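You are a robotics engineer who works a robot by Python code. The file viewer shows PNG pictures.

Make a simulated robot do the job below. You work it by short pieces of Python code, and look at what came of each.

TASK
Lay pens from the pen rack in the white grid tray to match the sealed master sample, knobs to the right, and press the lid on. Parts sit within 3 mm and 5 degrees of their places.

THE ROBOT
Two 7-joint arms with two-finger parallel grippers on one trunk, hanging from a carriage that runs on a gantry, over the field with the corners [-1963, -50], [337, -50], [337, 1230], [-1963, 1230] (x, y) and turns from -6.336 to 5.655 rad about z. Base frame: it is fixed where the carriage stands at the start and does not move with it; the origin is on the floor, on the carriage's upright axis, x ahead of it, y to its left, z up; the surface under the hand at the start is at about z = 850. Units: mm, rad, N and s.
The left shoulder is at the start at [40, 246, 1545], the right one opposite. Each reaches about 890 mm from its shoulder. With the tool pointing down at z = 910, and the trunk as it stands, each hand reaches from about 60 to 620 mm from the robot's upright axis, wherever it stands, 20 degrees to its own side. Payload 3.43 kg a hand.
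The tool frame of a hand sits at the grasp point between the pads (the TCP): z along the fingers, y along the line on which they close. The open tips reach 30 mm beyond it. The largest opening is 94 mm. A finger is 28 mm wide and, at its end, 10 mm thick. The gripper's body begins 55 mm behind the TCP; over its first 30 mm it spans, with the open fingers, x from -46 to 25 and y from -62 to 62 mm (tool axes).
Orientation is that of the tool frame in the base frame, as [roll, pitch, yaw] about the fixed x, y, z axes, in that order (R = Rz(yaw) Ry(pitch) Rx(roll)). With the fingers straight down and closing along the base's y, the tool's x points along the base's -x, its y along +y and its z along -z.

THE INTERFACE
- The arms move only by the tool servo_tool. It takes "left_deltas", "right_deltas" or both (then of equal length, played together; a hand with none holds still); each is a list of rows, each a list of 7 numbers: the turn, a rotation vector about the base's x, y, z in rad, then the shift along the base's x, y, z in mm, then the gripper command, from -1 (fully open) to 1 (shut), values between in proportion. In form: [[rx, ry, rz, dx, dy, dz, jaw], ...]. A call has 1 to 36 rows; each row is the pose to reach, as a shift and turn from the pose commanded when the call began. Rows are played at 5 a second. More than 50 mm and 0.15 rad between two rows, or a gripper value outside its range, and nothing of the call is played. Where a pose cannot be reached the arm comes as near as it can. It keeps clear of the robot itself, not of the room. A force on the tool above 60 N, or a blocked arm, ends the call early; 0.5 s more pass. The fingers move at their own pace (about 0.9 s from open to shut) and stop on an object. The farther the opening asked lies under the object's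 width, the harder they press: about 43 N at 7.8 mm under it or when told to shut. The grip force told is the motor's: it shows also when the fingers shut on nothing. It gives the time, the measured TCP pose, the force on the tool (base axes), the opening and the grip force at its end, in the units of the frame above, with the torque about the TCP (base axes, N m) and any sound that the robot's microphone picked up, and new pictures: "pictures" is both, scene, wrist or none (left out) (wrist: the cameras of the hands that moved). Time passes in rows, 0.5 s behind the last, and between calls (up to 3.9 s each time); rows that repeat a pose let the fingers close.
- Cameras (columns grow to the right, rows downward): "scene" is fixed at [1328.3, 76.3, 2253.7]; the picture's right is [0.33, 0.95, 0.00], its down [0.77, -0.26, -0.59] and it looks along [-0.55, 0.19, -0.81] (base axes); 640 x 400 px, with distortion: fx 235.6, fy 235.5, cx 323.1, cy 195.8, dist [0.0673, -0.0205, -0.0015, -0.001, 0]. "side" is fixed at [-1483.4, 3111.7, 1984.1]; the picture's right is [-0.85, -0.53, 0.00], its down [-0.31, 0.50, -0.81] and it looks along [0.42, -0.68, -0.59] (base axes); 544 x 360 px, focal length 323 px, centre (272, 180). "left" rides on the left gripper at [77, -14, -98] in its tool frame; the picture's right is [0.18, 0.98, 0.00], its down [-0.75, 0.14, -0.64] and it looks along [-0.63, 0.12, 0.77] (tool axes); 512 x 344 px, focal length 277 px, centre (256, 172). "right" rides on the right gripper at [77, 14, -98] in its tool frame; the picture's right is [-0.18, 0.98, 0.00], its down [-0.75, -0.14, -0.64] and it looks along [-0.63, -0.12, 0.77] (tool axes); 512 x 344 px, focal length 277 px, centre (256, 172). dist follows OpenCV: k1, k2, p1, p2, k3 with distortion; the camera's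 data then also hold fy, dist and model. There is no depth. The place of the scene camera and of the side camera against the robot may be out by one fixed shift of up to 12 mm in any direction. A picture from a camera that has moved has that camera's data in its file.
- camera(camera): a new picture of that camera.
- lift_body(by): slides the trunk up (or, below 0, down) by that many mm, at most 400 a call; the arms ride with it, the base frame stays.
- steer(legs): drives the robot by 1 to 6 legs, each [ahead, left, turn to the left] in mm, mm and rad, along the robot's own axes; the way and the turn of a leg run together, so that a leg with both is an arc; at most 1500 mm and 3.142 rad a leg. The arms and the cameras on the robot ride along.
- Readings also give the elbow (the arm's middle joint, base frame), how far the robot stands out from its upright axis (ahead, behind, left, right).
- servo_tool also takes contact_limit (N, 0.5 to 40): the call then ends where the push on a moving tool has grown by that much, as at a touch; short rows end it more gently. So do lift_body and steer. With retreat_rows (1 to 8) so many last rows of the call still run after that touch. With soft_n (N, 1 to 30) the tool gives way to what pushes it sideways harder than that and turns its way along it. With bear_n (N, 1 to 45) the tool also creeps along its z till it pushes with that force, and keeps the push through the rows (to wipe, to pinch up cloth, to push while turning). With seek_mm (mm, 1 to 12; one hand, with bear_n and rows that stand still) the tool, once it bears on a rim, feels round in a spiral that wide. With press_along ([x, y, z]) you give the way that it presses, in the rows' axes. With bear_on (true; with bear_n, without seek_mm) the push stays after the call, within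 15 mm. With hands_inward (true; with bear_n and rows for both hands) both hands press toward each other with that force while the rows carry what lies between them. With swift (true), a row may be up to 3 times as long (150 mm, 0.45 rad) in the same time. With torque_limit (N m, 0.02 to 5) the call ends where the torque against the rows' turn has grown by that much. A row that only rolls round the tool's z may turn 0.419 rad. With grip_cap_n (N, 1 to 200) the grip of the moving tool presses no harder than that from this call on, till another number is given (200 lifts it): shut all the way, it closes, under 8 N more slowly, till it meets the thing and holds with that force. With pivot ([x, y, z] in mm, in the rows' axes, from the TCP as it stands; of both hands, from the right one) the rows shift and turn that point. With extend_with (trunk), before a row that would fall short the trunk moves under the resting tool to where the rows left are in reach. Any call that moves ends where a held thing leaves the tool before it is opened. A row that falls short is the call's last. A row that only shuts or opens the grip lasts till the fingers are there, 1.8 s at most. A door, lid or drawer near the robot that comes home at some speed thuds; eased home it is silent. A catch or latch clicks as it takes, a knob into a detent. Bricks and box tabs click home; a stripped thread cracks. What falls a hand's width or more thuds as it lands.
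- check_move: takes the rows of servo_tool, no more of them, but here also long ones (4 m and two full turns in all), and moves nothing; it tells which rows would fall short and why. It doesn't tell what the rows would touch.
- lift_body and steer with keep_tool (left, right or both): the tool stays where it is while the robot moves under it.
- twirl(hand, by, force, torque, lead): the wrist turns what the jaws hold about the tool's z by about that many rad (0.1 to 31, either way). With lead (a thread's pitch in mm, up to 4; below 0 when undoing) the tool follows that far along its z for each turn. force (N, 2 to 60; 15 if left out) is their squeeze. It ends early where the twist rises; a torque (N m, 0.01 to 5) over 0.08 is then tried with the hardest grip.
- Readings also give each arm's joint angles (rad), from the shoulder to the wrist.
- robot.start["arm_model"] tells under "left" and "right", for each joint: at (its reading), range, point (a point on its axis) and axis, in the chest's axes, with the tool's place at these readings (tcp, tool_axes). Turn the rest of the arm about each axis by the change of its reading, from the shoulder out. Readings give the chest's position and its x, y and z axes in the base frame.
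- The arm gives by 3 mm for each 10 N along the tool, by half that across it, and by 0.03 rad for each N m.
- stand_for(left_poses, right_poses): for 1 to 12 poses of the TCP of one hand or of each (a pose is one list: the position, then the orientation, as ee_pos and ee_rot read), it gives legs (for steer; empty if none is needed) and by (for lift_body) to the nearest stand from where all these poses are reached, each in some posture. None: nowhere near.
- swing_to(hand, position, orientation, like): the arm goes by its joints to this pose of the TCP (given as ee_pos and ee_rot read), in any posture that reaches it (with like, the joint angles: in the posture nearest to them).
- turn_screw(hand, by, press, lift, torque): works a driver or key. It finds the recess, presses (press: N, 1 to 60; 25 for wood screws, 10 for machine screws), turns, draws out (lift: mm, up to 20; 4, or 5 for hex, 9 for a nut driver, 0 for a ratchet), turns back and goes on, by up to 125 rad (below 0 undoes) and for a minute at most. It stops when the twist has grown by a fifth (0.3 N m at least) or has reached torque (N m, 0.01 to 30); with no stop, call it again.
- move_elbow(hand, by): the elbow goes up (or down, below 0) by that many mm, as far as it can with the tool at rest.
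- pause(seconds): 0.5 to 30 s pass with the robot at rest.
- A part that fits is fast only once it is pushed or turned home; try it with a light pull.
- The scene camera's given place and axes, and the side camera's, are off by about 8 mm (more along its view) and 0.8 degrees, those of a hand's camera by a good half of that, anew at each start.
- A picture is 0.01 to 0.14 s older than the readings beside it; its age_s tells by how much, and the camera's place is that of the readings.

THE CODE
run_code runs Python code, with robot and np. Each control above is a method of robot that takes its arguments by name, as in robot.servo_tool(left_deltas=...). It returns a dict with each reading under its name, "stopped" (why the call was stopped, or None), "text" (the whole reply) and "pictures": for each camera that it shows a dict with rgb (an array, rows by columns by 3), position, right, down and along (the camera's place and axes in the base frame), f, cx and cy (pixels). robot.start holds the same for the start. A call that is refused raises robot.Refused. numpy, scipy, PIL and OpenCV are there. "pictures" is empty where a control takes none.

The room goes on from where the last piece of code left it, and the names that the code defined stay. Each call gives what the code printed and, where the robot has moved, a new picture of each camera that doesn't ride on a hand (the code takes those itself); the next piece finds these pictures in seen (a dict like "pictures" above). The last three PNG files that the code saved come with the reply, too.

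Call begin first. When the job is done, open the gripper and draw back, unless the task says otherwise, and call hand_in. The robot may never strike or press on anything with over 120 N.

Request:
begin()

```text
The code runs in /workdir/runs/start0.
clock: 0.0
left_ee_pos: [460.1, 417.2, 1075.1]
left_ee_rot: [-3.142, 0.002, 3.141]
left_ft_force: [0.6, -0.3, 0.9]
left_ft_torque: [-0.01, -0.02, -0.02]
left_width: 94.2
left_grasp_force: 0.0
left_joint angles: [0.169, 0.089, 0.342, 1.595, 0.119, -1.787, -0.466]
left_elbow: [126.2, 284.0, 1216.0]
right_ee_pos: [530.1, -63.5, 1120.4]
right_ee_rot: [3.14, 0.001, -3.14]
right_ft_force: [0.2, 0.0, 0.8]
right_ft_torque: [0.05, 0.01, 0.01]
right_width: 94.1
right_grasp_force: 0.1
right_joint angles: [1.339, 0.204, -1.705, 1.178, -1.316, -0.141, 2.543]
right_elbow: [367.0, -282.4, 1462.5]
trunk travel left (down, up): [-698.0, 83.0]
robot x, y, heading: [-0.7, 0.2, 0.002]
stands out: [599.0, 94.0, 480.0, 360.0]
chest position: [-0.5, 0.5, 1544.6]
chest axes: [[1.0, 0.0, 0.0], [0.0, 1.0, 0.0], [0.0, 0.0, 1.0]]
at 0 s; pictures: scene, side
```

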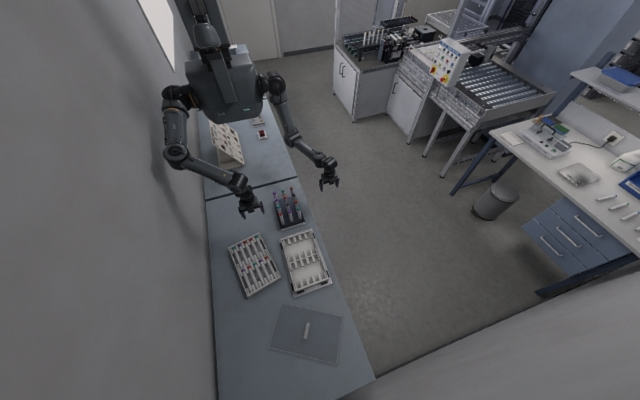

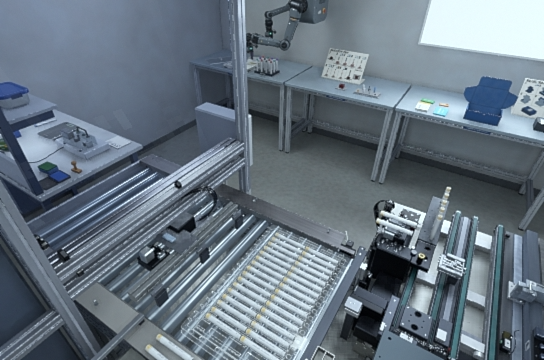

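```python
from PIL import Image
import cv2, json
print(robot.start.keys())
print(robot.start['arm_model'])
def save(p,name,scale=1,crop=None):
    im=Image.fromarray(p['rgb'] if isinstance(p,dict) else p)
    if crop: im=im.crop(crop)
    if scale!=1: im=im.resize((int(im.width*scale),int(im.height*scale)),Image.LANCZOS)
    im.save(name)
sc=robot.start['pictures']['scene']
print({k:v for k,v in sc.items() if k!='rgb'})
save(sc,'sc.png',5,(200,170,380,390))
r=robot.camera(camera='left'); L=r['pictures']['left']; save(L,'l.png',2)
print(r['text'])
r=robot.camera(camera='right'); R=r['pictures']['right']; save(R,'r.png',2)
print({k:v for k,v in R.items() if k!='rgb'})
```

```text
dict_keys(['stopped', 'text', 'clock', 'left_ee_pos', 'left_ee_rot', 'left_ft_force', 'left_ft_torque', 'left_width', 'left_grasp_force', 'left_joint angles', 'left_elbow', 'right_ee_pos', 'right_ee_rot', 'right_ft_force', 'right_ft_torque', 'right_width', 'right_grasp_force', 'right_joint angles', 'right_elbow', 'trunk travel left (down, up)', 'robot x, y, heading', 'stands out', 'chest position', 'chest axes', 'pictures', 'arm_model'])
{'left': {'at': [0.17, 0.08831, 0.34121, 1.59593, 0.11816, -1.78704, -0.46653], 'range': [[-1.15192, 2.96706], [-0.40143, 2.56563], [-2.56563, 2.56563], [0.03491, 2.51327], [-1.46608, 1.46608], [-2.00713, 2.00713], [-3.00197, 3.00197]], 'point': [[40.0, 173.2, 0.0], [40.0, 246.2, 0.0], [57.1, 255.1, -99.8], [126.0, 286.5, -326.7], [392.2, 383.2, -296.9], [460.3, 417.5, -280.2], [460.3, 417.5, -335.2]], 'axis': [[0.0, -1.0, 0.0], [0.9856, 0.0, 0.1692], [-0.1685, -0.0882, 0.9817], [0.3439, -0.9387, -0.0253], [-0.1916, -0.0965, 0.9767], [0.4498, -0.8931, 0.0], [-0.0001, 0.0, 1.0]], 'slides': [False, False, False, False, False, False, False], 'tcp': [460.4, 417.5, -470.2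], 'tool_axes': [[-1.0, -0.0001, -0.0001], [-0.0001, 1.0, 0.0], [0.0001, 0.0, -1.0]]}, 'right': {'at': [1.33884, 0.2042, -1.70501, 1.1788, -1.31685, -0.14067, 2.54294], 'range': [[-1.15192, 2.96706], [-0.40143, 2.56563], [-2.56563, 2.56563], [0.03491, 2.51327], [-1.46608, 1.46608], [-2.00713, 2.00713], [-3.00197, 3.00197]], 'point': [[40.0, -173.2, 0.0], [40.0, -246.2, 0.0], [136.9, -266.8, -22.9], [368.0, -284.5, -81.7], [539.8, -70.1, -156.6], [530.7, -63.9, -234.0], [530.6, -63.9, -289.0]], 'axis': [[0.0, -1.0, 0.0], [-0.2298, 0.0, -0.9732], [0.953, -0.2027, -0.225], [0.2542, 0.1311, 0.9582], [0.8178, -0.5581, -0.1406], [0.5637, 0.826, -0.0002], [-0.0005, 0.0001, -1.0]], 'slides': [False, False, False, False, False, False, False], 'tcp': [530.6, -63.9, -424.0], 'tool_axes': [[-1.0, 0.0001, 0.0005], [0.0001, 1.0, 0.0001], [-0.0005, 0.0001, -1.0]]}}
{'position': array([1328.3,   76.3, 2253.7]), 'right': array([0.3261, 0.9453, 0.    ]), 'down': array([ 0.7655, -0.2641, -0.5867]), 'along': array([-0.5547,  0.1913, -0.8098]), 'f': 235.6, 'cx': 323.1, 'cy': 195.8, 'fy': 235.5, 'dist': array([ 0.0673, -0.0205, -0.0015, -0.001 ,  0.    ]), 'model': 'radial', 'age_s': 0.048}
taken
{'position': array([ 453.2,  -49.6, 1218.7]), 'right': array([ 1.837e-01,  9.830e-01, -3.000e-04]), 'down': array([ 0.7537, -0.1407,  0.642 ]), 'along': array([ 0.631 , -0.1182, -0.7667]), 'f': 277.4, 'cx': 256.0, 'cy': 172.0, 'age_s': 0.039}
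at 0 s; pictures: sc.png, l.png, r.png
```

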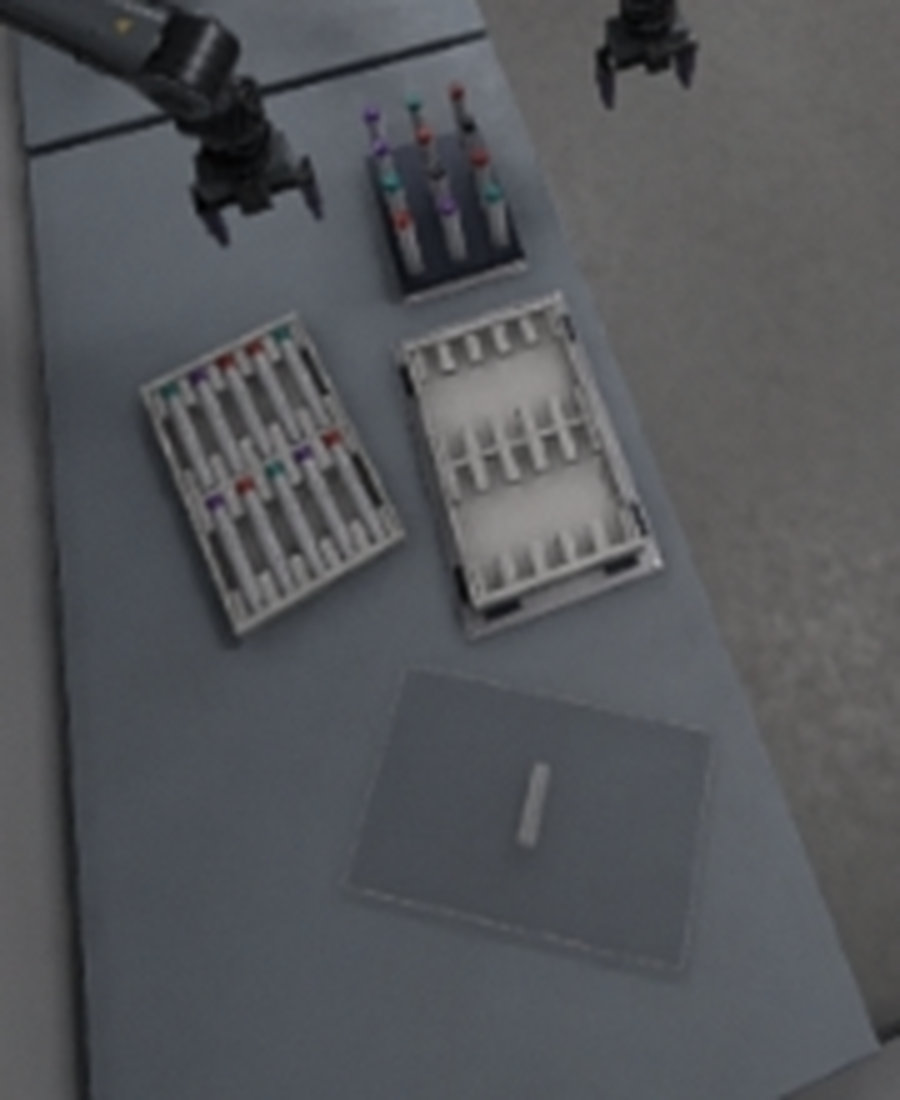

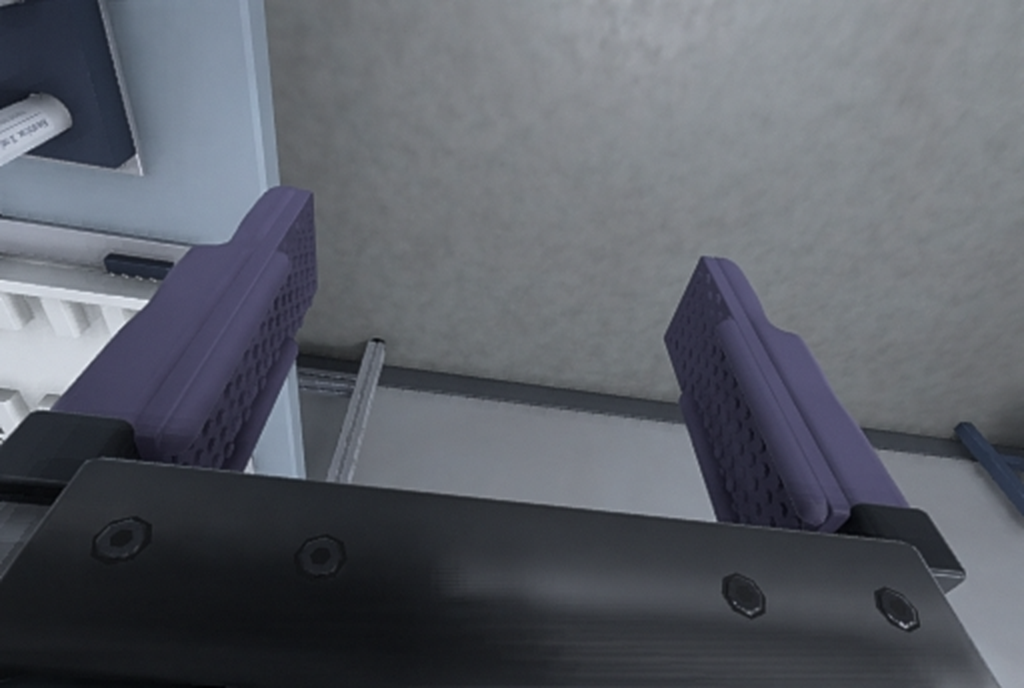

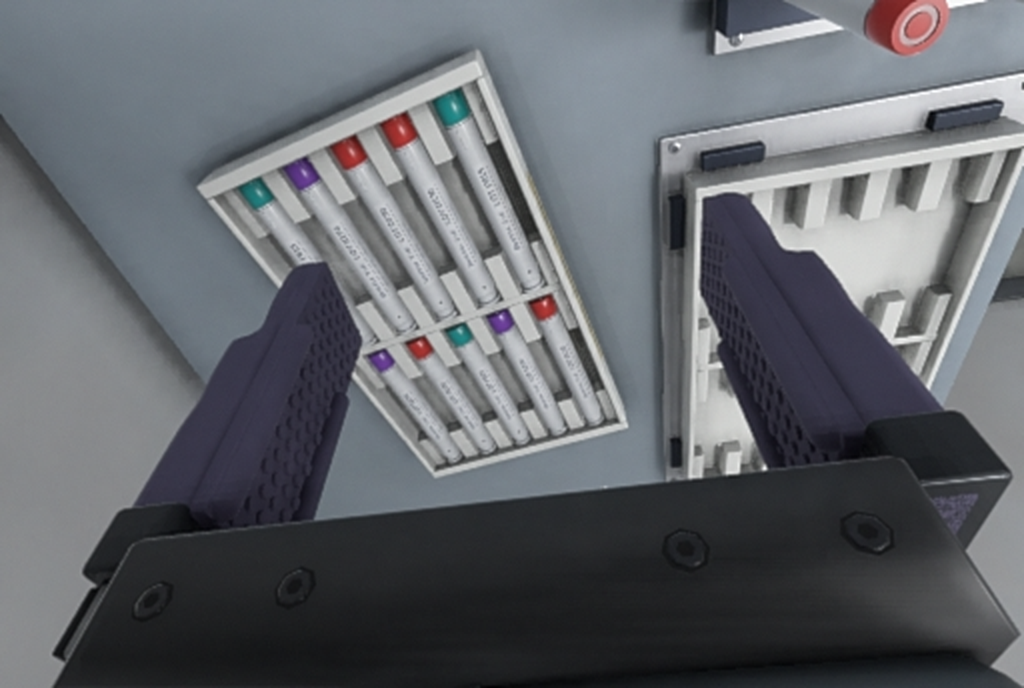

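```python
from scipy.spatial.transform import Rotation as Rot, Slerp
np.set_printoptions(precision=1,suppress=True,linewidth=160)
def ray(p,u,v):
    if 'dist' in p and p.get('dist') is not None:
        K=np.array([[p['f'],0,p['cx']],[0,p.get('fy',p['f']),p['cy']],[0,0,1]])
        x,y=cv2.undistortPoints(np.array([[[u,v]]],float),K,np.array(p['dist']))[0,0]
    else:
        x,y=(u-p['cx'])/p['f'],(v-p['cy'])/p['f']
    d=x*np.array(p['right'])+y*np.array(p['down'])+np.array(p['along'])
    return np.array(p['position'],float),d/np.linalg.norm(d)
def onz(p,u,v,z):
    o,d=ray(p,u,v); return o+d*(z-o[2])/d[2]
def proj(p,X):
    X=np.atleast_2d(X)-p['position']
    z=X@p['along']
    return np.c_[p['cx']+p['f']*(X@p['right'])/z,p['cy']+p['f']*(X@p['down'])/z]
def tri(obs):
    A=np.zeros((3,3));b=np.zeros(3)
    rs=[ray(*o) for o in obs]
    for o,d in rs:
        M=np.eye(3)-np.outer(d,d);A+=M;b+=M@o
    X=np.linalg.solve(A,b)
    return X,[round(float(np.linalg.norm(np.cross(X-o,d))),1) for o,d in rs]
def s5(u,v,z): return onz(sc,200+u/5,170+v/5,z)
for n,pts,z in [('master',[(140,390),(295,315),(402,535),(237,630)],875),('tray',[(400,345),(560,295),(645,545),(477,605)],880),('lid',[(410,668),(712,735),(685,968),(345,885),(533,805)],860),('rack',[(405,300),(527,265)],850),('knobs',[(372,115),(415,103),(458,92),(402,220),(447,205),(492,190)],1000),('table',[(487,35),(880,1045),(30,155),(90,1090)],850)]:
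    print(n,[s5(u,v,z) for u,v in pts])
for n,pts,z in [('master',[(198,187),(478,50),(627,427),(436,477)],875),('tray',[(688,178)],880)]:
    print(n,[onz(R,u/2,v/2,z) for u,v in pts])
```

```text
master [array([ 568.9, -280.7,  875. ]), array([529.5, -85.2, 875. ]), array([848.8, -17.4, 875. ]), array([ 888.3, -208.4,  875. ])]
tray [array([618. ,  32.7, 880. ]), array([616.8, 245.1, 880. ]), array([952.6, 241.6, 880. ]), array([952.2,  44.3, 880. ])]
lid [array([985. , -41.1, 860. ]), array([1152.5,  244.7,  860. ]), array([1324.3,  147.8,  860. ]), array([1153.9, -143.6,  860. ]), array([1151.2,   48.8,  860. ])]
rack [array([540.9,  52.4, 850. ]), array([543.2, 220.1, 850. ])]
knobs [array([ 343.2,   75.8, 1000. ]), array([ 342.1,  133.9, 1000. ]), array([ 342.6,  192.6, 1000. ]), array([ 515.2,   76.4, 1000. ]), array([ 512. ,  134.5, 1000. ]), array([ 508.8,  193.6, 1000. ])]
table [array([130.4, 277.6, 850. ]), array([1434.4,  298.4,  850. ]), array([ 138.7, -396. ,  850. ]), array([1226.3, -389. ,  850. ])]
master [array([ 566.9, -279.7,  875. ]), array([521.6, -81.9, 875. ]), array([853.8, -16.5, 875. ]), array([ 894.4, -210.3,  875. ])]
tray [array([617. ,  33.7, 880. ])]
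at 0 s; pictures: none, as the robot has not moved
```

```python
import time
S={'r':robot.start}
JAW={'left':-1.0,'right':-1.0}
R0=Rot.from_matrix(np.diag([-1.,1,-1]))
def upd(r):
    if 'left_ee_pos' in r or 'right_ee_pos' in r:
        d=dict(S['r']); d.update(r); S['r']=d
    return r
def pos(h): return np.array(S['r'][h+'_ee_pos'],float)
def rot(h): return Rot.from_euler('xyz',S['r'][h+'_ee_rot'])
def Rx(d): return Rot.from_euler('x',d,degrees=True)
def Ry(d): return Rot.from_euler('y',d,degrees=True)
def Rz(d): return Rot.from_euler('z',d,degrees=True)
def jaw_for(w): return float(np.clip(1-2*w/94.,-1,1))
def mkrows(h,wps,step=35,astep=0.12,jaw=None,hold=0):
    p0,r0=pos(h),rot(h); rows=[]; pa,ra=p0,r0
    j=JAW[h] if jaw is None else jaw
    for p,r in wps:
        p=pa if p is None else np.array(p,float); r=ra if r is None else r
        rv=(r*ra.inv()).as_rotvec()
        n=int(max(1,np.ceil(np.linalg.norm(p-pa)/step),np.ceil(np.linalg.norm(rv)/astep)))
        for i in range(1,n+1):
            t=i/n
            ri=Rot.from_rotvec(rv*t)*ra
            rows.append([*map(float,(ri*r0.inv()).as_rotvec()),*map(float,pa+(p-pa)*t-p0),j])
        pa,ra=p,r
    rows+= [rows[-1]]*hold
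    return rows
def st(h):
    r=S['r']
    print(h,'pos',pos(h),'rpy',np.degrees(r[h+'_ee_rot']),'F',np.array(r[h+'_ft_force']),'w',r[h+'_width'],'g',r[h+'_grasp_force'],'q',np.round(r[h+'_joint angles'],2).tolist(),'elb',np.array(r[h+'_elbow']))
def go(h,wps,step=35,astep=0.12,jaw=None,hold=0,quiet=False,**kw):
    rows=mkrows(h,wps,step,astep,jaw,hold)
    if jaw is not None: JAW[h]=jaw
    r=upd(robot.servo_tool(**{h+'_deltas':rows},**kw))
    if r['stopped']: print('STOPPED:',r['stopped'])
    if not quiet: st(h)
    return r
def chk(h,wps,**kw):
    r=robot.check_move(**{h+'_deltas':mkrows(h,wps,**kw)}); print(r['text']); return r
PICS={}
def shot(h,name=None,scale=2):
    p=robot.camera(camera=h)['pictures'][h]
    if h in('left','right'):
        p['tcp']=pos(h); p['rot']=rot(h); p['hand']=h
    if name:
        PICS[name]=p; save(p,name+'.png',scale)
    return p
r=go('left',[(pos('left')+[0,0,100],None)]); print(r['text'])
chk('right',[([400,60,1190],Ry(15)*R0)])
chk('left',[([400,230,1190],Ry(15)*R0)])
```

```text
left pos [ 460.8  417.3 1108. ] rpy [-180.     0.1  180. ] F [-0.5  1.  -0.5] w 94.2 g 0.1 q [0.18, 0.24, 0.1, 1.62, 0.7, -1.92, -0.82] elb [ 129.   334.8 1227.5]
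clock: 1.6
left_ee_pos: [460.8, 417.3, 1108.0]
left_ee_rot: [-3.142, 0.002, 3.141]
left_ft_force: [-0.5, 1.0, -0.5]
left_ft_torque: [0.02, 0.02, -0.03]
left_width: 94.2
left_grasp_force: 0.1
left_joint angles: [0.185, 0.244, 0.101, 1.625, 0.7, -1.915, -0.819]
left_elbow: [129.0, 334.8, 1227.5]
left hand out of reach, approached as far as the arm can: row 2 (row 2: the arm would meet the robot's body; short by 34.0 mm and 0.0 rad)
right_ee_pos: [530.1, -63.3, 1120.4]
right_ee_rot: [3.14, 0.001, -3.14]
right_ft_force: [-0.4, -0.1, 0.8]
right_ft_torque: [-0.01, 0.01, 0.01]
right_width: 94.1
right_grasp_force: 0.1
right_joint angles: [1.339, 0.204, -1.705, 1.178, -1.316, -0.141, 2.543]
right_elbow: [368.0, -285.4, 1463.5]
left joints allow a turn about the tool's z of: [3.316, 0.0]
trunk travel left (down, up): [-698.0, 83.0]
robot x, y, heading: [-0.7, 0.2, 0.002]
stands out: [599.0, 94.0, 479.0, 359.0]
chest position: [-0.5, 0.6, 1544.9]
chest axes: [[1.0, 0.0, 0.0001], [0.0, 1.0, 0.0001], [-0.0001, -0.0001, 1.0]]
every row is in reach
left hand would fall short: row 1, 2, 3, 4, 5, 6, 7 (row 1: the arm would meet the robot's body; short by 31.0 mm and 0.035 rad; another posture of the arm reaches the last pose; with extend_with the robot looks for a place from which the rows are in reach)
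at 2 s; pictures: scene, side
```

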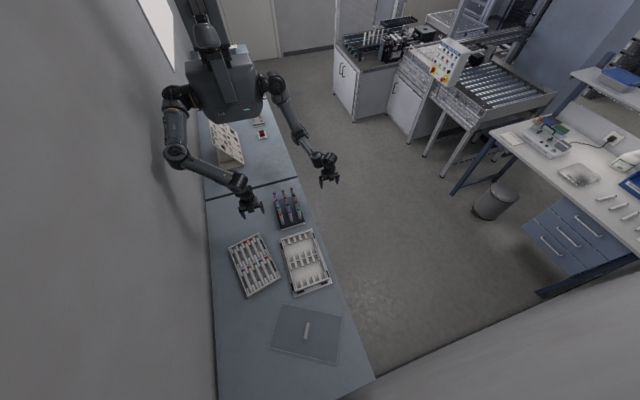

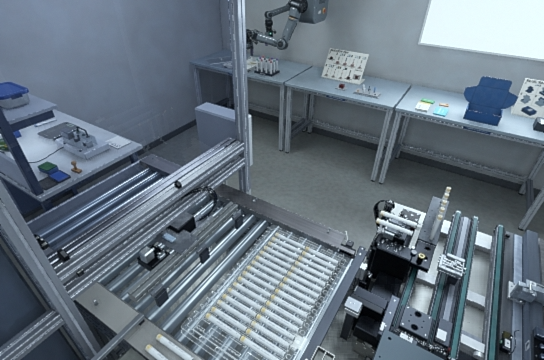

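```python
go('right',[([400,60,1190],Ry(15)*R0)])
shot('right','a1')
go('right',[([470,110,1130],Ry(15)*R0)])
shot('right','a2')
go('right',[([440,110,1130],R0)])
shot('right','a3')
```

```text
right pos [ 399.5   58.6 1192.6] rpy [-180.   -15.   179.7] F [ 1.   0.7 -0.3] w 94.1 g 0.1 q [1.56, -0.04, -1.87, 1.4, -1.31, 0.3, 3.01] elb [ 378.  -204.1 1534.3]
right pos [ 467.2  107.8 1131. ] rpy [ 179.9  -15.1 -179.7] F [ 0.  -0.8 -0.7] w 94.1 g 0.0 q [1.5, -0.41, -2.27, 0.76, -1.11, 0.68, 2.83] elb [ 336.7  -90.1 1506.1]
right pos [ 441.3  110.9 1130.2] rpy [180.    0.2 179.9] F [-1.  -0.3  0. ] w 94.1 g 0.1 q [1.49, -0.23, -1.99, 1.18, -1.17, 0.07, 3.01] elb [ 364.8 -142.1 1508.3]
at 6 s; pictures: scene, side, a1.png, a2.png, a3.png
```

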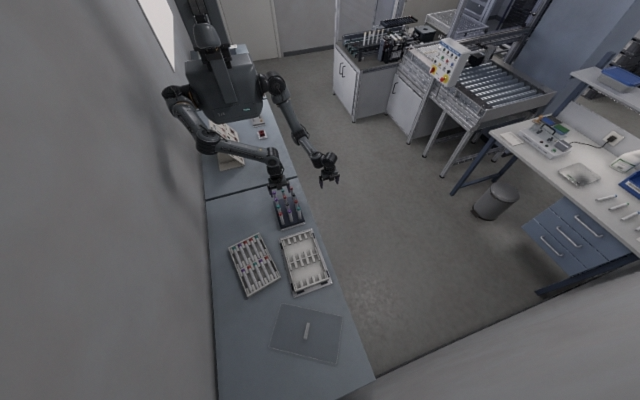

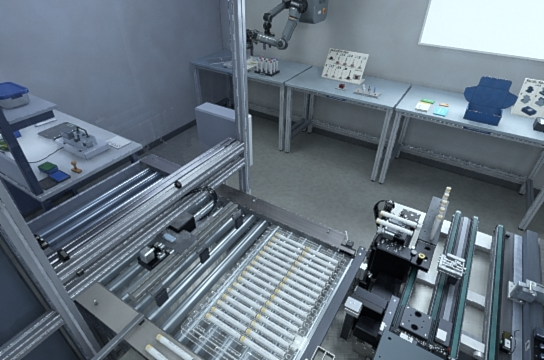

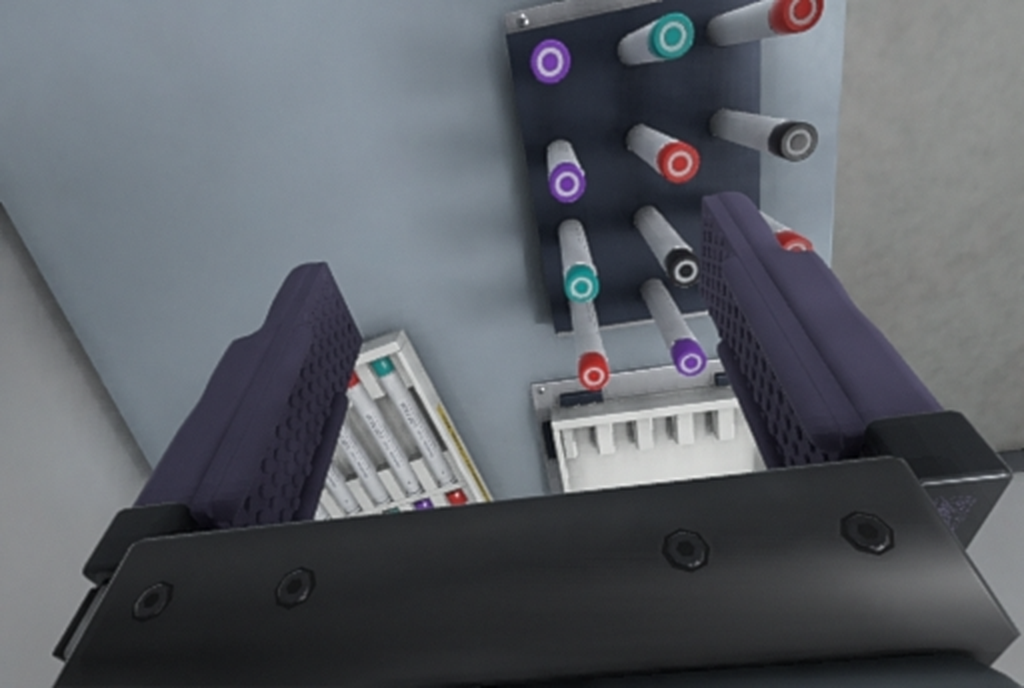

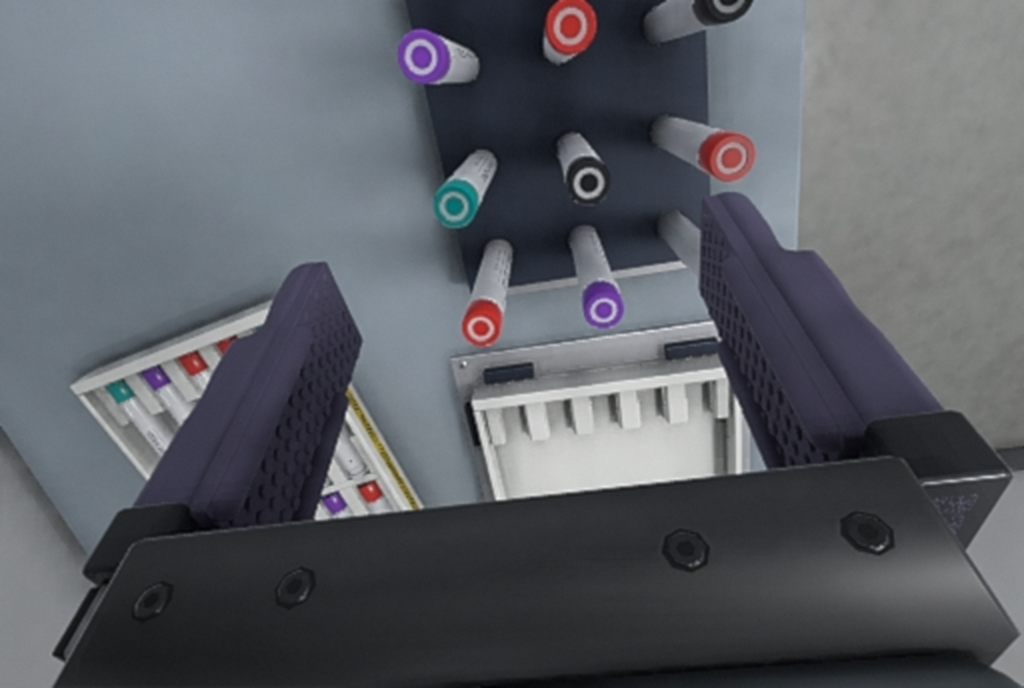

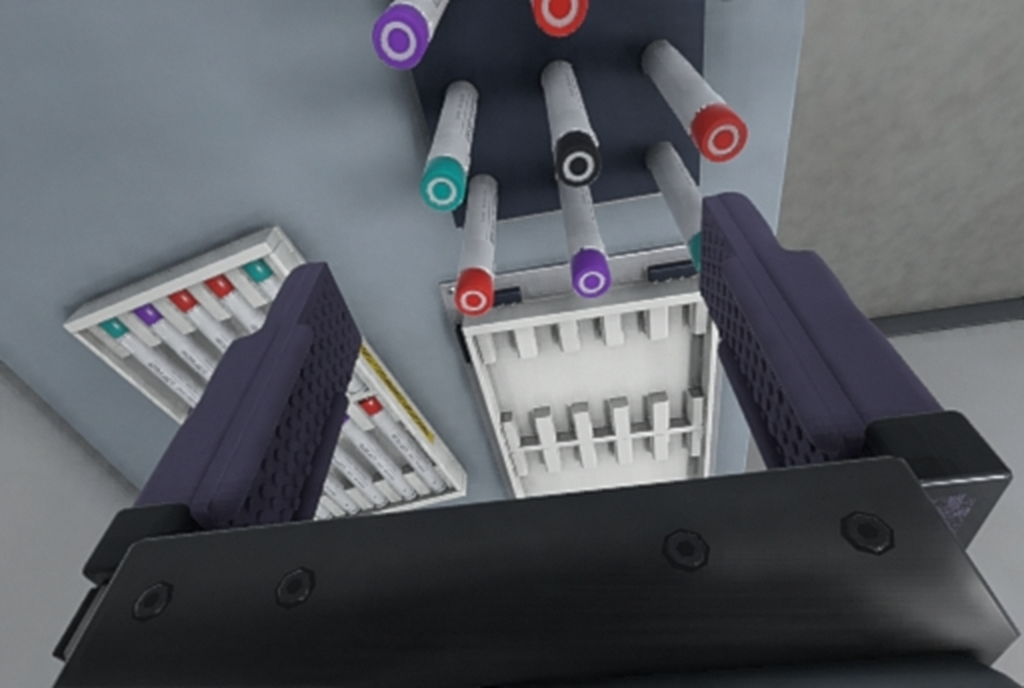

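```python
def T(*o): return tri([(PICS[n],u/2,v/2) for n,u,v in o])
print('purple 400,76',T(('a1',567,184),('a2',421,56),('a3',398,40)))
print('teal 457,76',T(('a1',581,287),('a2',453,206),('a3',441,189)))
print('red 515,76',T(('a1',594,376),('a2',481,327),('a3',474,298)))
print('black 457',T(('a1',684,270),('a2',588,182),('a3',578,165)))
print('purple 515',T(('a1',690,362),('a2',603,310),('a3',592,281)))
print('red 457',T(('a2',731,158),('a3',723,138)))
print('red 400',T(('a1',679,163),('a2',571,25),('a3',560,8)))
print('tray corner',T(('a1',551,408),('a2',473,393),('a3',463,323)))
print('plate screw',T(('a1',541,390),('a2',462,365),('a3',452,290)))
print('master corner',T(('a2',72,388),('a3',66,325)))
print('rack top corner',T(('a2',470,290),('a3',456,226)))
```

```text
purple 400,76 (array([ 400.1,   78.2, 1007.3]), [1.1, 0.3, 1.0])
teal 457,76 (array([ 458.7,   77.6, 1004. ]), [1.2, 0.1, 1.2])
red 515,76 (array([ 518.,   78., 1002.]), [1.4, 0.4, 1.1])
black 457 (array([ 459.1,  136.2, 1002.2]), [0.9, 0.4, 0.6])
purple 515 (array([ 518.9,  136.6, 1000.7]), [0.7, 0.3, 0.4])
red 457 (array([459.7, 196.4, 998.6]), [0.4, 0.4])
red 400 (array([ 400.3,  136.1, 1006.9]), [0.7, 0.7, 0.3])
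tray corner (array([614.4,  39.7, 886.3]), [4.1, 2.0, 2.3])
plate screw (array([608.7,  29.7, 852.1]), [0.9, 0.7, 0.8])
master corner (array([ 572.8, -288. ,  867.7]), [0.6, 0.6])
rack top corner (array([538.3,  53.6, 879.4]), [0.1, 0.1])
at 6 s; pictures: none, as the robot has not moved
```

```python
AM=robot.start['arm_model']
def fk_chest(h,q,pts=False):
    m=AM[h]; Rm=np.eye(3); t=np.zeros(3); P=[]; A=[]
    for i in range(7):
        a=np.array(m['axis'][i]); a=a/np.linalg.norm(a); p=np.array(m['point'][i])
        P.append(Rm@p+t); A.append(Rm@a)
        Ri=Rot.from_rotvec(a*(q[i]-m['at'][i])).as_matrix()
        t=Rm@(p-Ri@p)+t; Rm=Rm@Ri
    x=Rm@np.array(m['tcp'])+t; Rt=Rm@np.array(m['tool_axes']).T
    return (x,Rt,np.array(P),np.array(A))
def chest():
    return np.array(S['r']['chest position'],float),np.array(S['r']['chest axes'],float).T
def fk(h,q,ch=None):
    c,C=chest() if ch is None else ch
    x,Rt,P,A=fk_chest(h,q)
    return C@x+c,C@Rt,P@C.T+c,A@C.T
def ik(h,p,r,q0,ch=None,it=60,margin=0.05,center=0.0):
    rg=np.array(AM[h]['range']); lo,hi=rg[:,0]+margin,rg[:,1]-margin; q=np.clip(np.array(q0,float),lo,hi); Rm=r.as_matrix()
    for k in range(it):
        x,Rt,P,A=fk(h,q,ch)
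        e=np.r_[(np.array(p)-x)/300,Rot.from_matrix(Rm@Rt.T).as_rotvec()]
        if np.linalg.norm(e)<1e-3 and (center==0 or k>15): break
        J=np.r_[np.cross(A,x-P).T/300,A.T]
        w=np.ones(7)
        for _ in range(3):
            Jw=J*w; Ji=Jw.T@np.linalg.inv(Jw@Jw.T+1e-3*np.eye(6))
            dq=Ji@e
            if center and k<it-10:
                u=(q-(lo+hi)/2)/((hi-lo)/2); dq=dq+w*((np.eye(7)-Ji@Jw)@(-center*u**3))
            bad=((q<=lo)&(dq<0))|((q>=hi)&(dq>0))
            if not bad.any(): break
            w[bad]=0
        n=np.abs(dq).max()
        if n>0.4: dq*=0.4/n
        q=np.clip(q+dq,lo,hi)
    return q,float(np.linalg.norm(e))
def Q(h): return np.array(S['r'][h+'_joint angles'])
for h in('left','right'): print(fk(h,Q(h))[0],pos(h))
go('right',[([470,-100,1130],R0)])
r=upd(robot.steer(legs=[[300,0,0]])); print(r['text'])
```

```text
[ 460.5  418.  1109.3] [ 461.4  417.6 1109.1]
[ 441.2  111.8 1131.3] [ 441.3  110.9 1130.2]
right pos [ 467.8  -99.8 1128.3] rpy [179.9   0.1 180. ] F [-0.2  0.3  0.3] w 94.1 g 0.0 q [1.52, 0.36, -1.98, 1.6, -1.14, -0.06, 2.81] elb [ 369.1 -338.5 1514.6]
clock: 9.7
left_ee_pos: [755.8, 413.6, 1109.4]
left_ee_rot: [3.141, -0.001, 3.137]
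left_ft_force: [-0.1, 0.4, 1.0]
left_ft_torque: [0.01, 0.0, 0.01]
left_width: 94.2
left_grasp_force: 0.0
left_joint angles: [0.187, 0.251, 0.093, 1.623, 0.721, -1.918, -0.833]
left_elbow: [427.3, 331.3, 1227.2]
right_ee_pos: [760.0, -101.8, 1128.2]
right_ee_rot: [-3.139, 0.0, 3.134]
right_ft_force: [0.5, 0.1, 0.0]
right_ft_torque: [0.01, 0.03, 0.01]
right_width: 94.1
right_grasp_force: 0.0
right_joint angles: [1.517, 0.356, -1.977, 1.599, -1.147, -0.063, 2.812]
right_elbow: [656.8, -339.4, 1515.7]
trunk travel left (down, up): [-698.0, 83.0]
robot x, y, heading: [290.6, -0.8, -0.005]
stands out: [527.0, 94.0, 479.0, 415.0]
chest position: [292.3, -1.2, 1543.4]
chest axes: [[1.0, -0.0046, 0.0002], [0.0046, 1.0, 0.0], [-0.0002, 0.0, 1.0]]
at 10 s; pictures: scene, side
```

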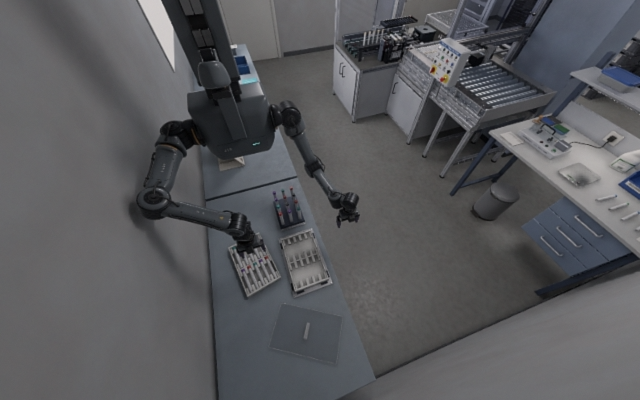

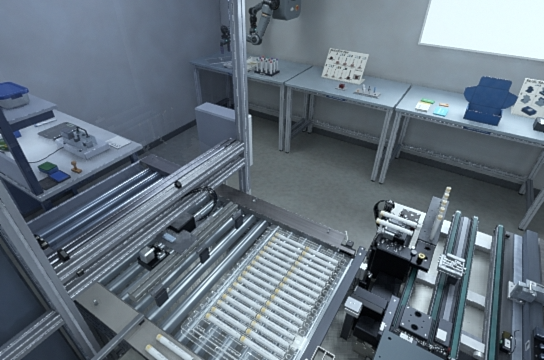

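```python
r=upd(robot.steer(legs=[[0,130,0]])); print(r['robot x, y, heading'],r['stands out'])
go('right',[([720,-140,1060],Ry(25)*Rz(0)*R0)])
shot('right','m1')
go('right',[([640,-160,990],Ry(20)*R0)])
shot('right','m2')
go('right',[([790,-125,990],Ry(20)*R0)])
shot('right','m3')
print(S['r']['stands out'])
```

```text
[295.0, 133.5, -0.007] [527.0, 94.0, 479.0, 415.0]
right pos [ 721.3 -140.7 1061.4] rpy [179.6 -25.  180. ] F [-0.1  0.5  0.1] w 94.1 g 0.0 q [1.4, 0.51, -2.12, 1.27, -1.23, 0.35, 2.32] elb [ 634.1 -260.8 1477.9]
right pos [ 638.4 -158.8  988.3] rpy [-179.6  -19.9 -179.7] F [-0.5  0.3  0.2] w 94.1 g 0.2 q [1.27, 0.67, -2.16, 1.5, -1.02, 0.07, 2.41] elb [ 597.9 -306.3 1445.5]
right pos [ 790.4 -125.3  991.1] rpy [-179.9  -20.1  179.8] F [ 0.2 -0.2  0.4] w 94.1 g 0.0 q [1.23, 0.19, -2.24, 0.65, -1.13, 0.52, 2.14] elb [ 643.2 -154.1 1409.4]
[627.0, 94.0, 479.0, 368.0]
at 16 s; pictures: scene, side, m1.png, m2.png, m3.png
```

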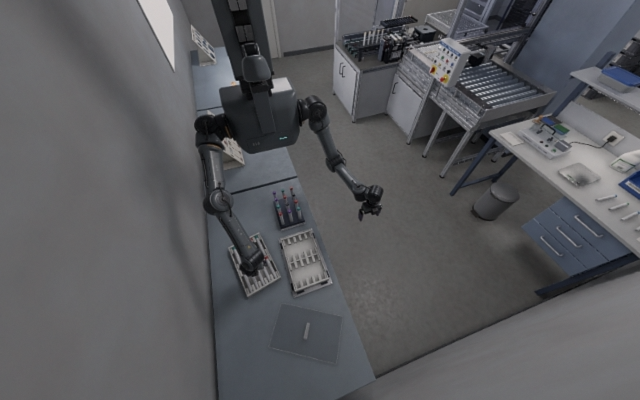

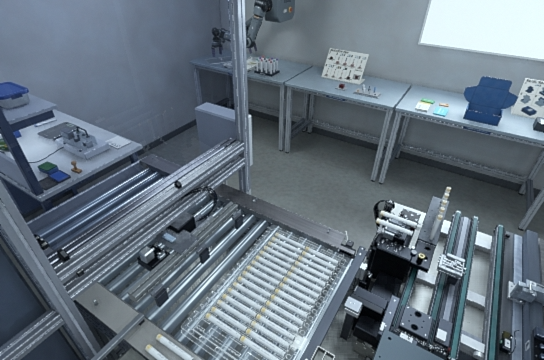

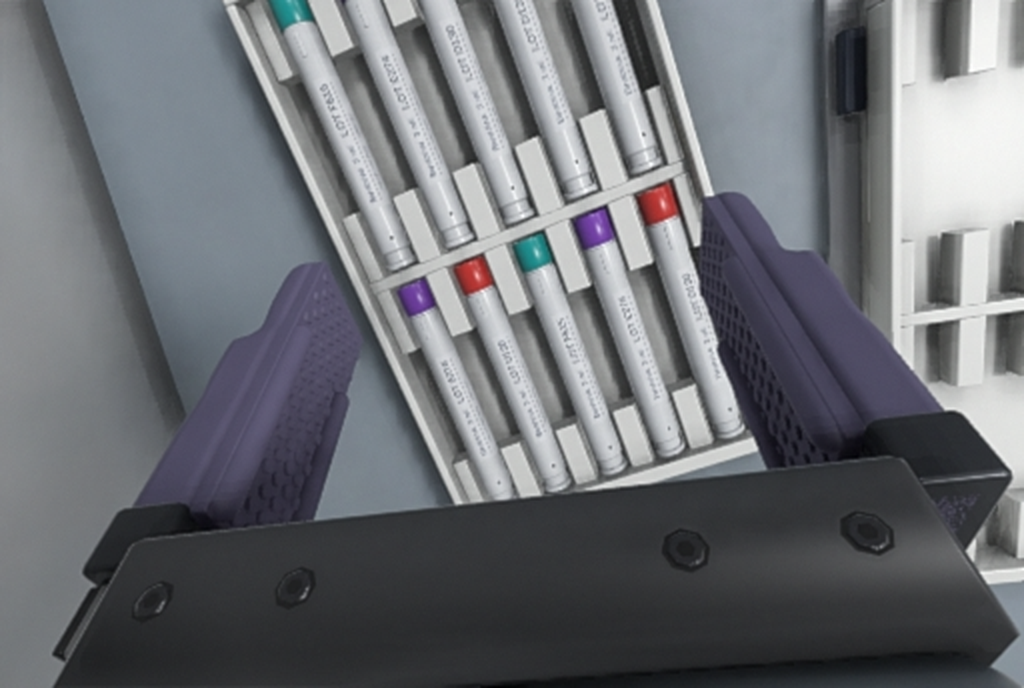

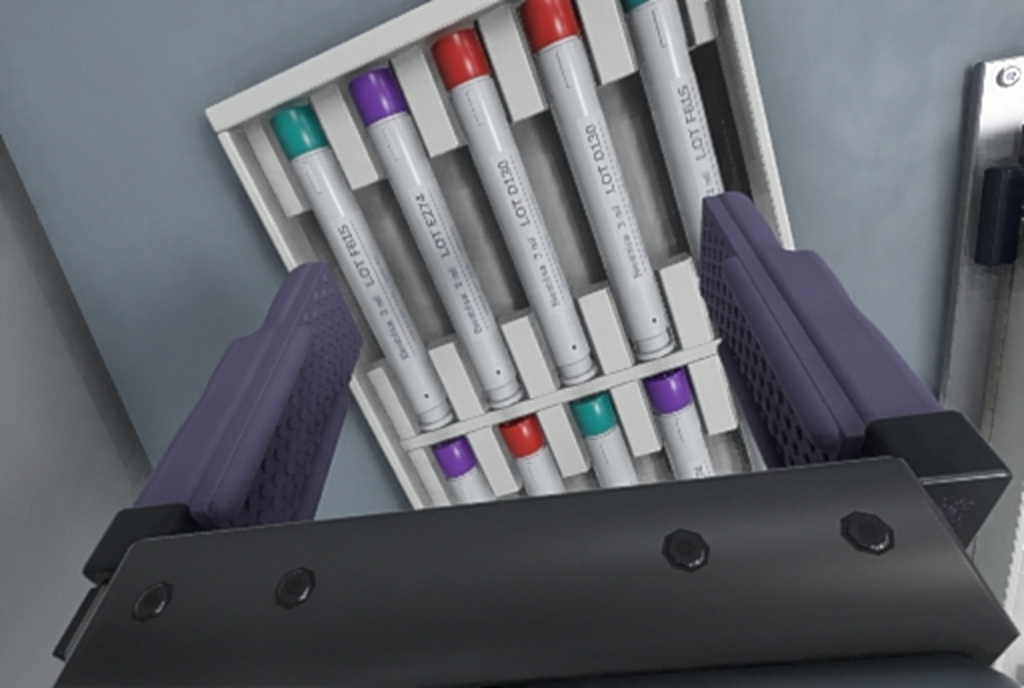

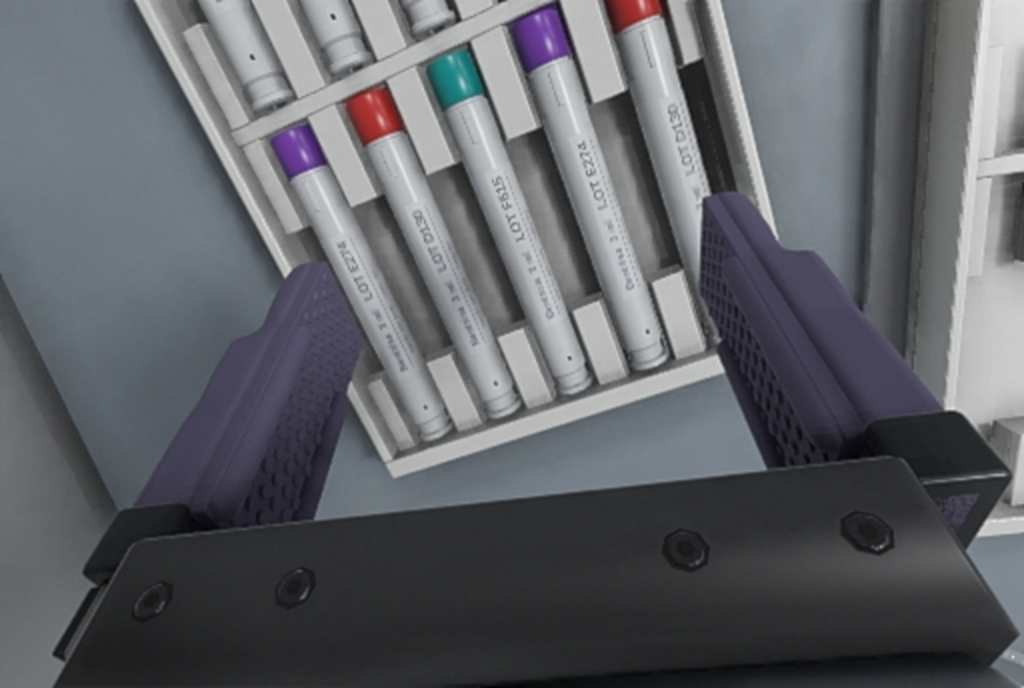

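```python
print(chk('right',[([790,-100,1060],None),([760,100,1080],Ry(15)*R0)])['text'] and '')
go('right',[([790,-100,1060],None),([740,60,1080],Ry(10)*R0)])
shot('right','t1')
print(S['r']['text'])
```

```text
every row is in reach

right pos [ 740.3   60.8 1079.2] rpy [-180.    -9.7  179.9] F [-0.9 -0.7  0.4] w 94.1 g 0.0 q [1.36, 0.22, -1.92, 1.35, -1.22, 0.04, 2.71] elb [ 658.8 -161.8 1465.4]
clock: 17.7
left_ee_pos: [755.6, 546.2, 1108.2]
left_ee_rot: [3.141, -0.001, 3.137]
left_ft_force: [-0.2, -0.8, 0.2]
left_ft_torque: [0.03, -0.01, -0.01]
left_width: 94.2
left_grasp_force: 0.0
left_joint angles: [0.187, 0.25, 0.094, 1.621, 0.721, -1.916, -0.833]
left_elbow: [423.9, 464.2, 1229.9]
right_ee_pos: [740.3, 60.8, 1079.2]
right_ee_rot: [-3.141, -0.17, 3.14]
right_ft_force: [-0.9, -0.7, 0.4]
right_ft_torque: [-0.02, -0.02, -0.02]
right_width: 94.1
right_grasp_force: 0.0
right_joint angles: [1.358, 0.225, -1.915, 1.354, -1.216, 0.035, 2.71]
right_elbow: [658.8, -161.8, 1465.4]
right joints allow a turn about the tool's z of: [0.349, -6.109]
trunk travel left (down, up): [-698.0, 83.0]
robot x, y, heading: [295.0, 134.0, -0.007]
stands out: [548.0, 94.0, 479.0, 372.0]
chest position: [293.4, 131.1, 1546.3]
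chest axes: [[1.0, -0.0046, 0.0], [0.0046, 1.0, -0.0002], [0.0, 0.0002, 1.0]]
at 18 s; pictures: scene, side, t1.png
```

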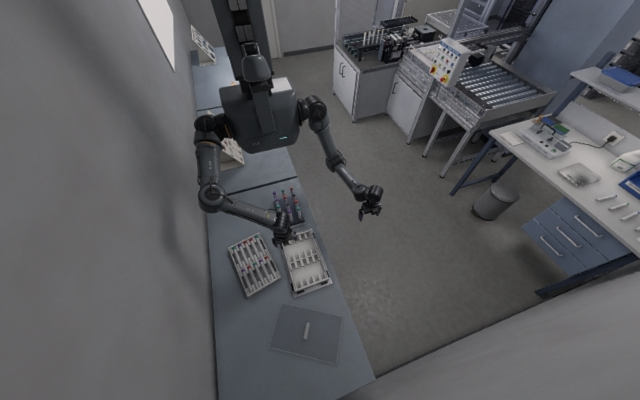

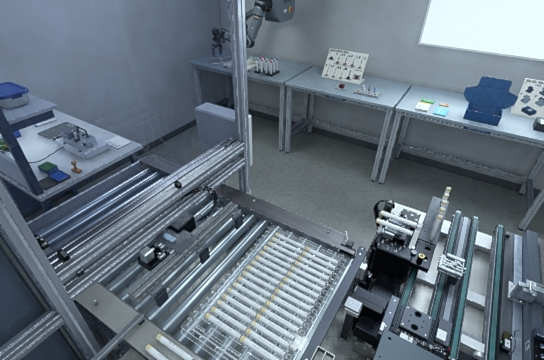

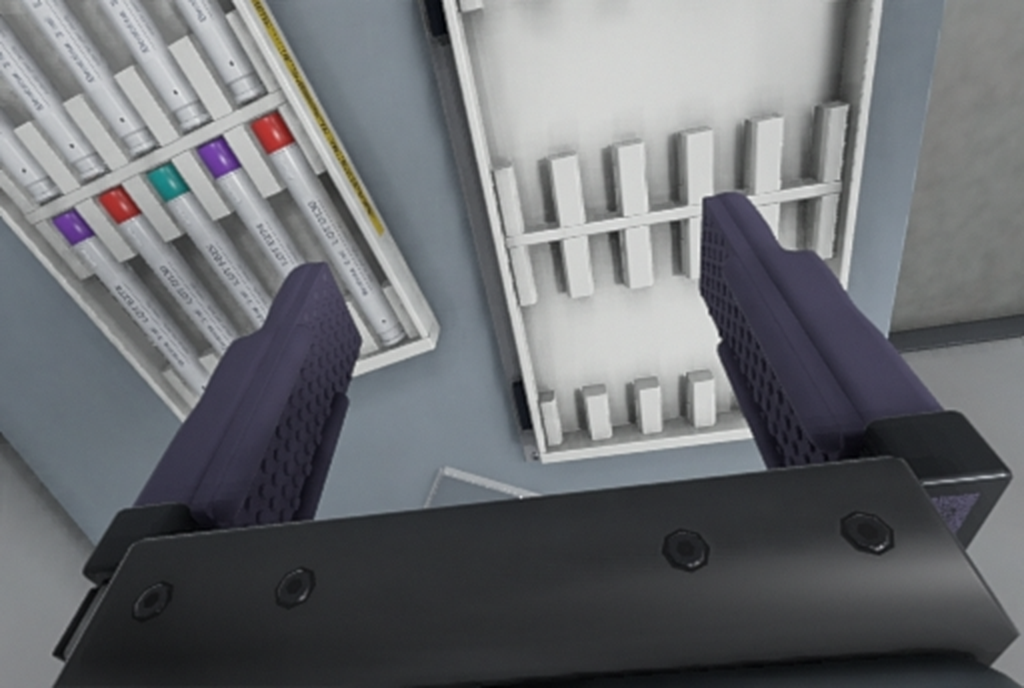

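```python
go('right',[([730,130,1090],Ry(10)*R0)])
shot('right','t2')
go('right',[([660,130,1080],Ry(10)*R0),([660,130,1010],Ry(10)*R0)])
shot('right','t3')
go('right',[([780,130,985],Ry(10)*R0)])
shot('right','t4')
```

```text
right pos [ 729.4  129.9 1090.6] rpy [179.9 -10.5 179.9] F [ 1.4  0.5 -0.3] w 94.1 g 0.0 q [1.36, 0.06, -1.9, 1.27, -1.25, 0.07, 2.79] elb [ 663.4 -108.6 1460.7]
right pos [ 661.3  131.1 1008.6] rpy [-180.    -9.7 -179.6] F [ 0.5  0.1 -0.1] w 94.1 g 0.0 q [1.19, 0.07, -1.96, 1.33, -1.13, -0.1, 2.84] elb [ 644.  -110.9 1407.9]
right pos [779.  126.8 983.9] rpy [179.9 -10.1 180. ] F [ 0.3 -0.1 -0.1] w 94.1 g 0.1 q [1.15, -0.23, -2.13, 0.53, -1.09, 0.29, 2.46] elb [ 621.2  -11.2 1398.6]
at 22 s; pictures: scene, side, t2.png, t3.png, t4.png
```

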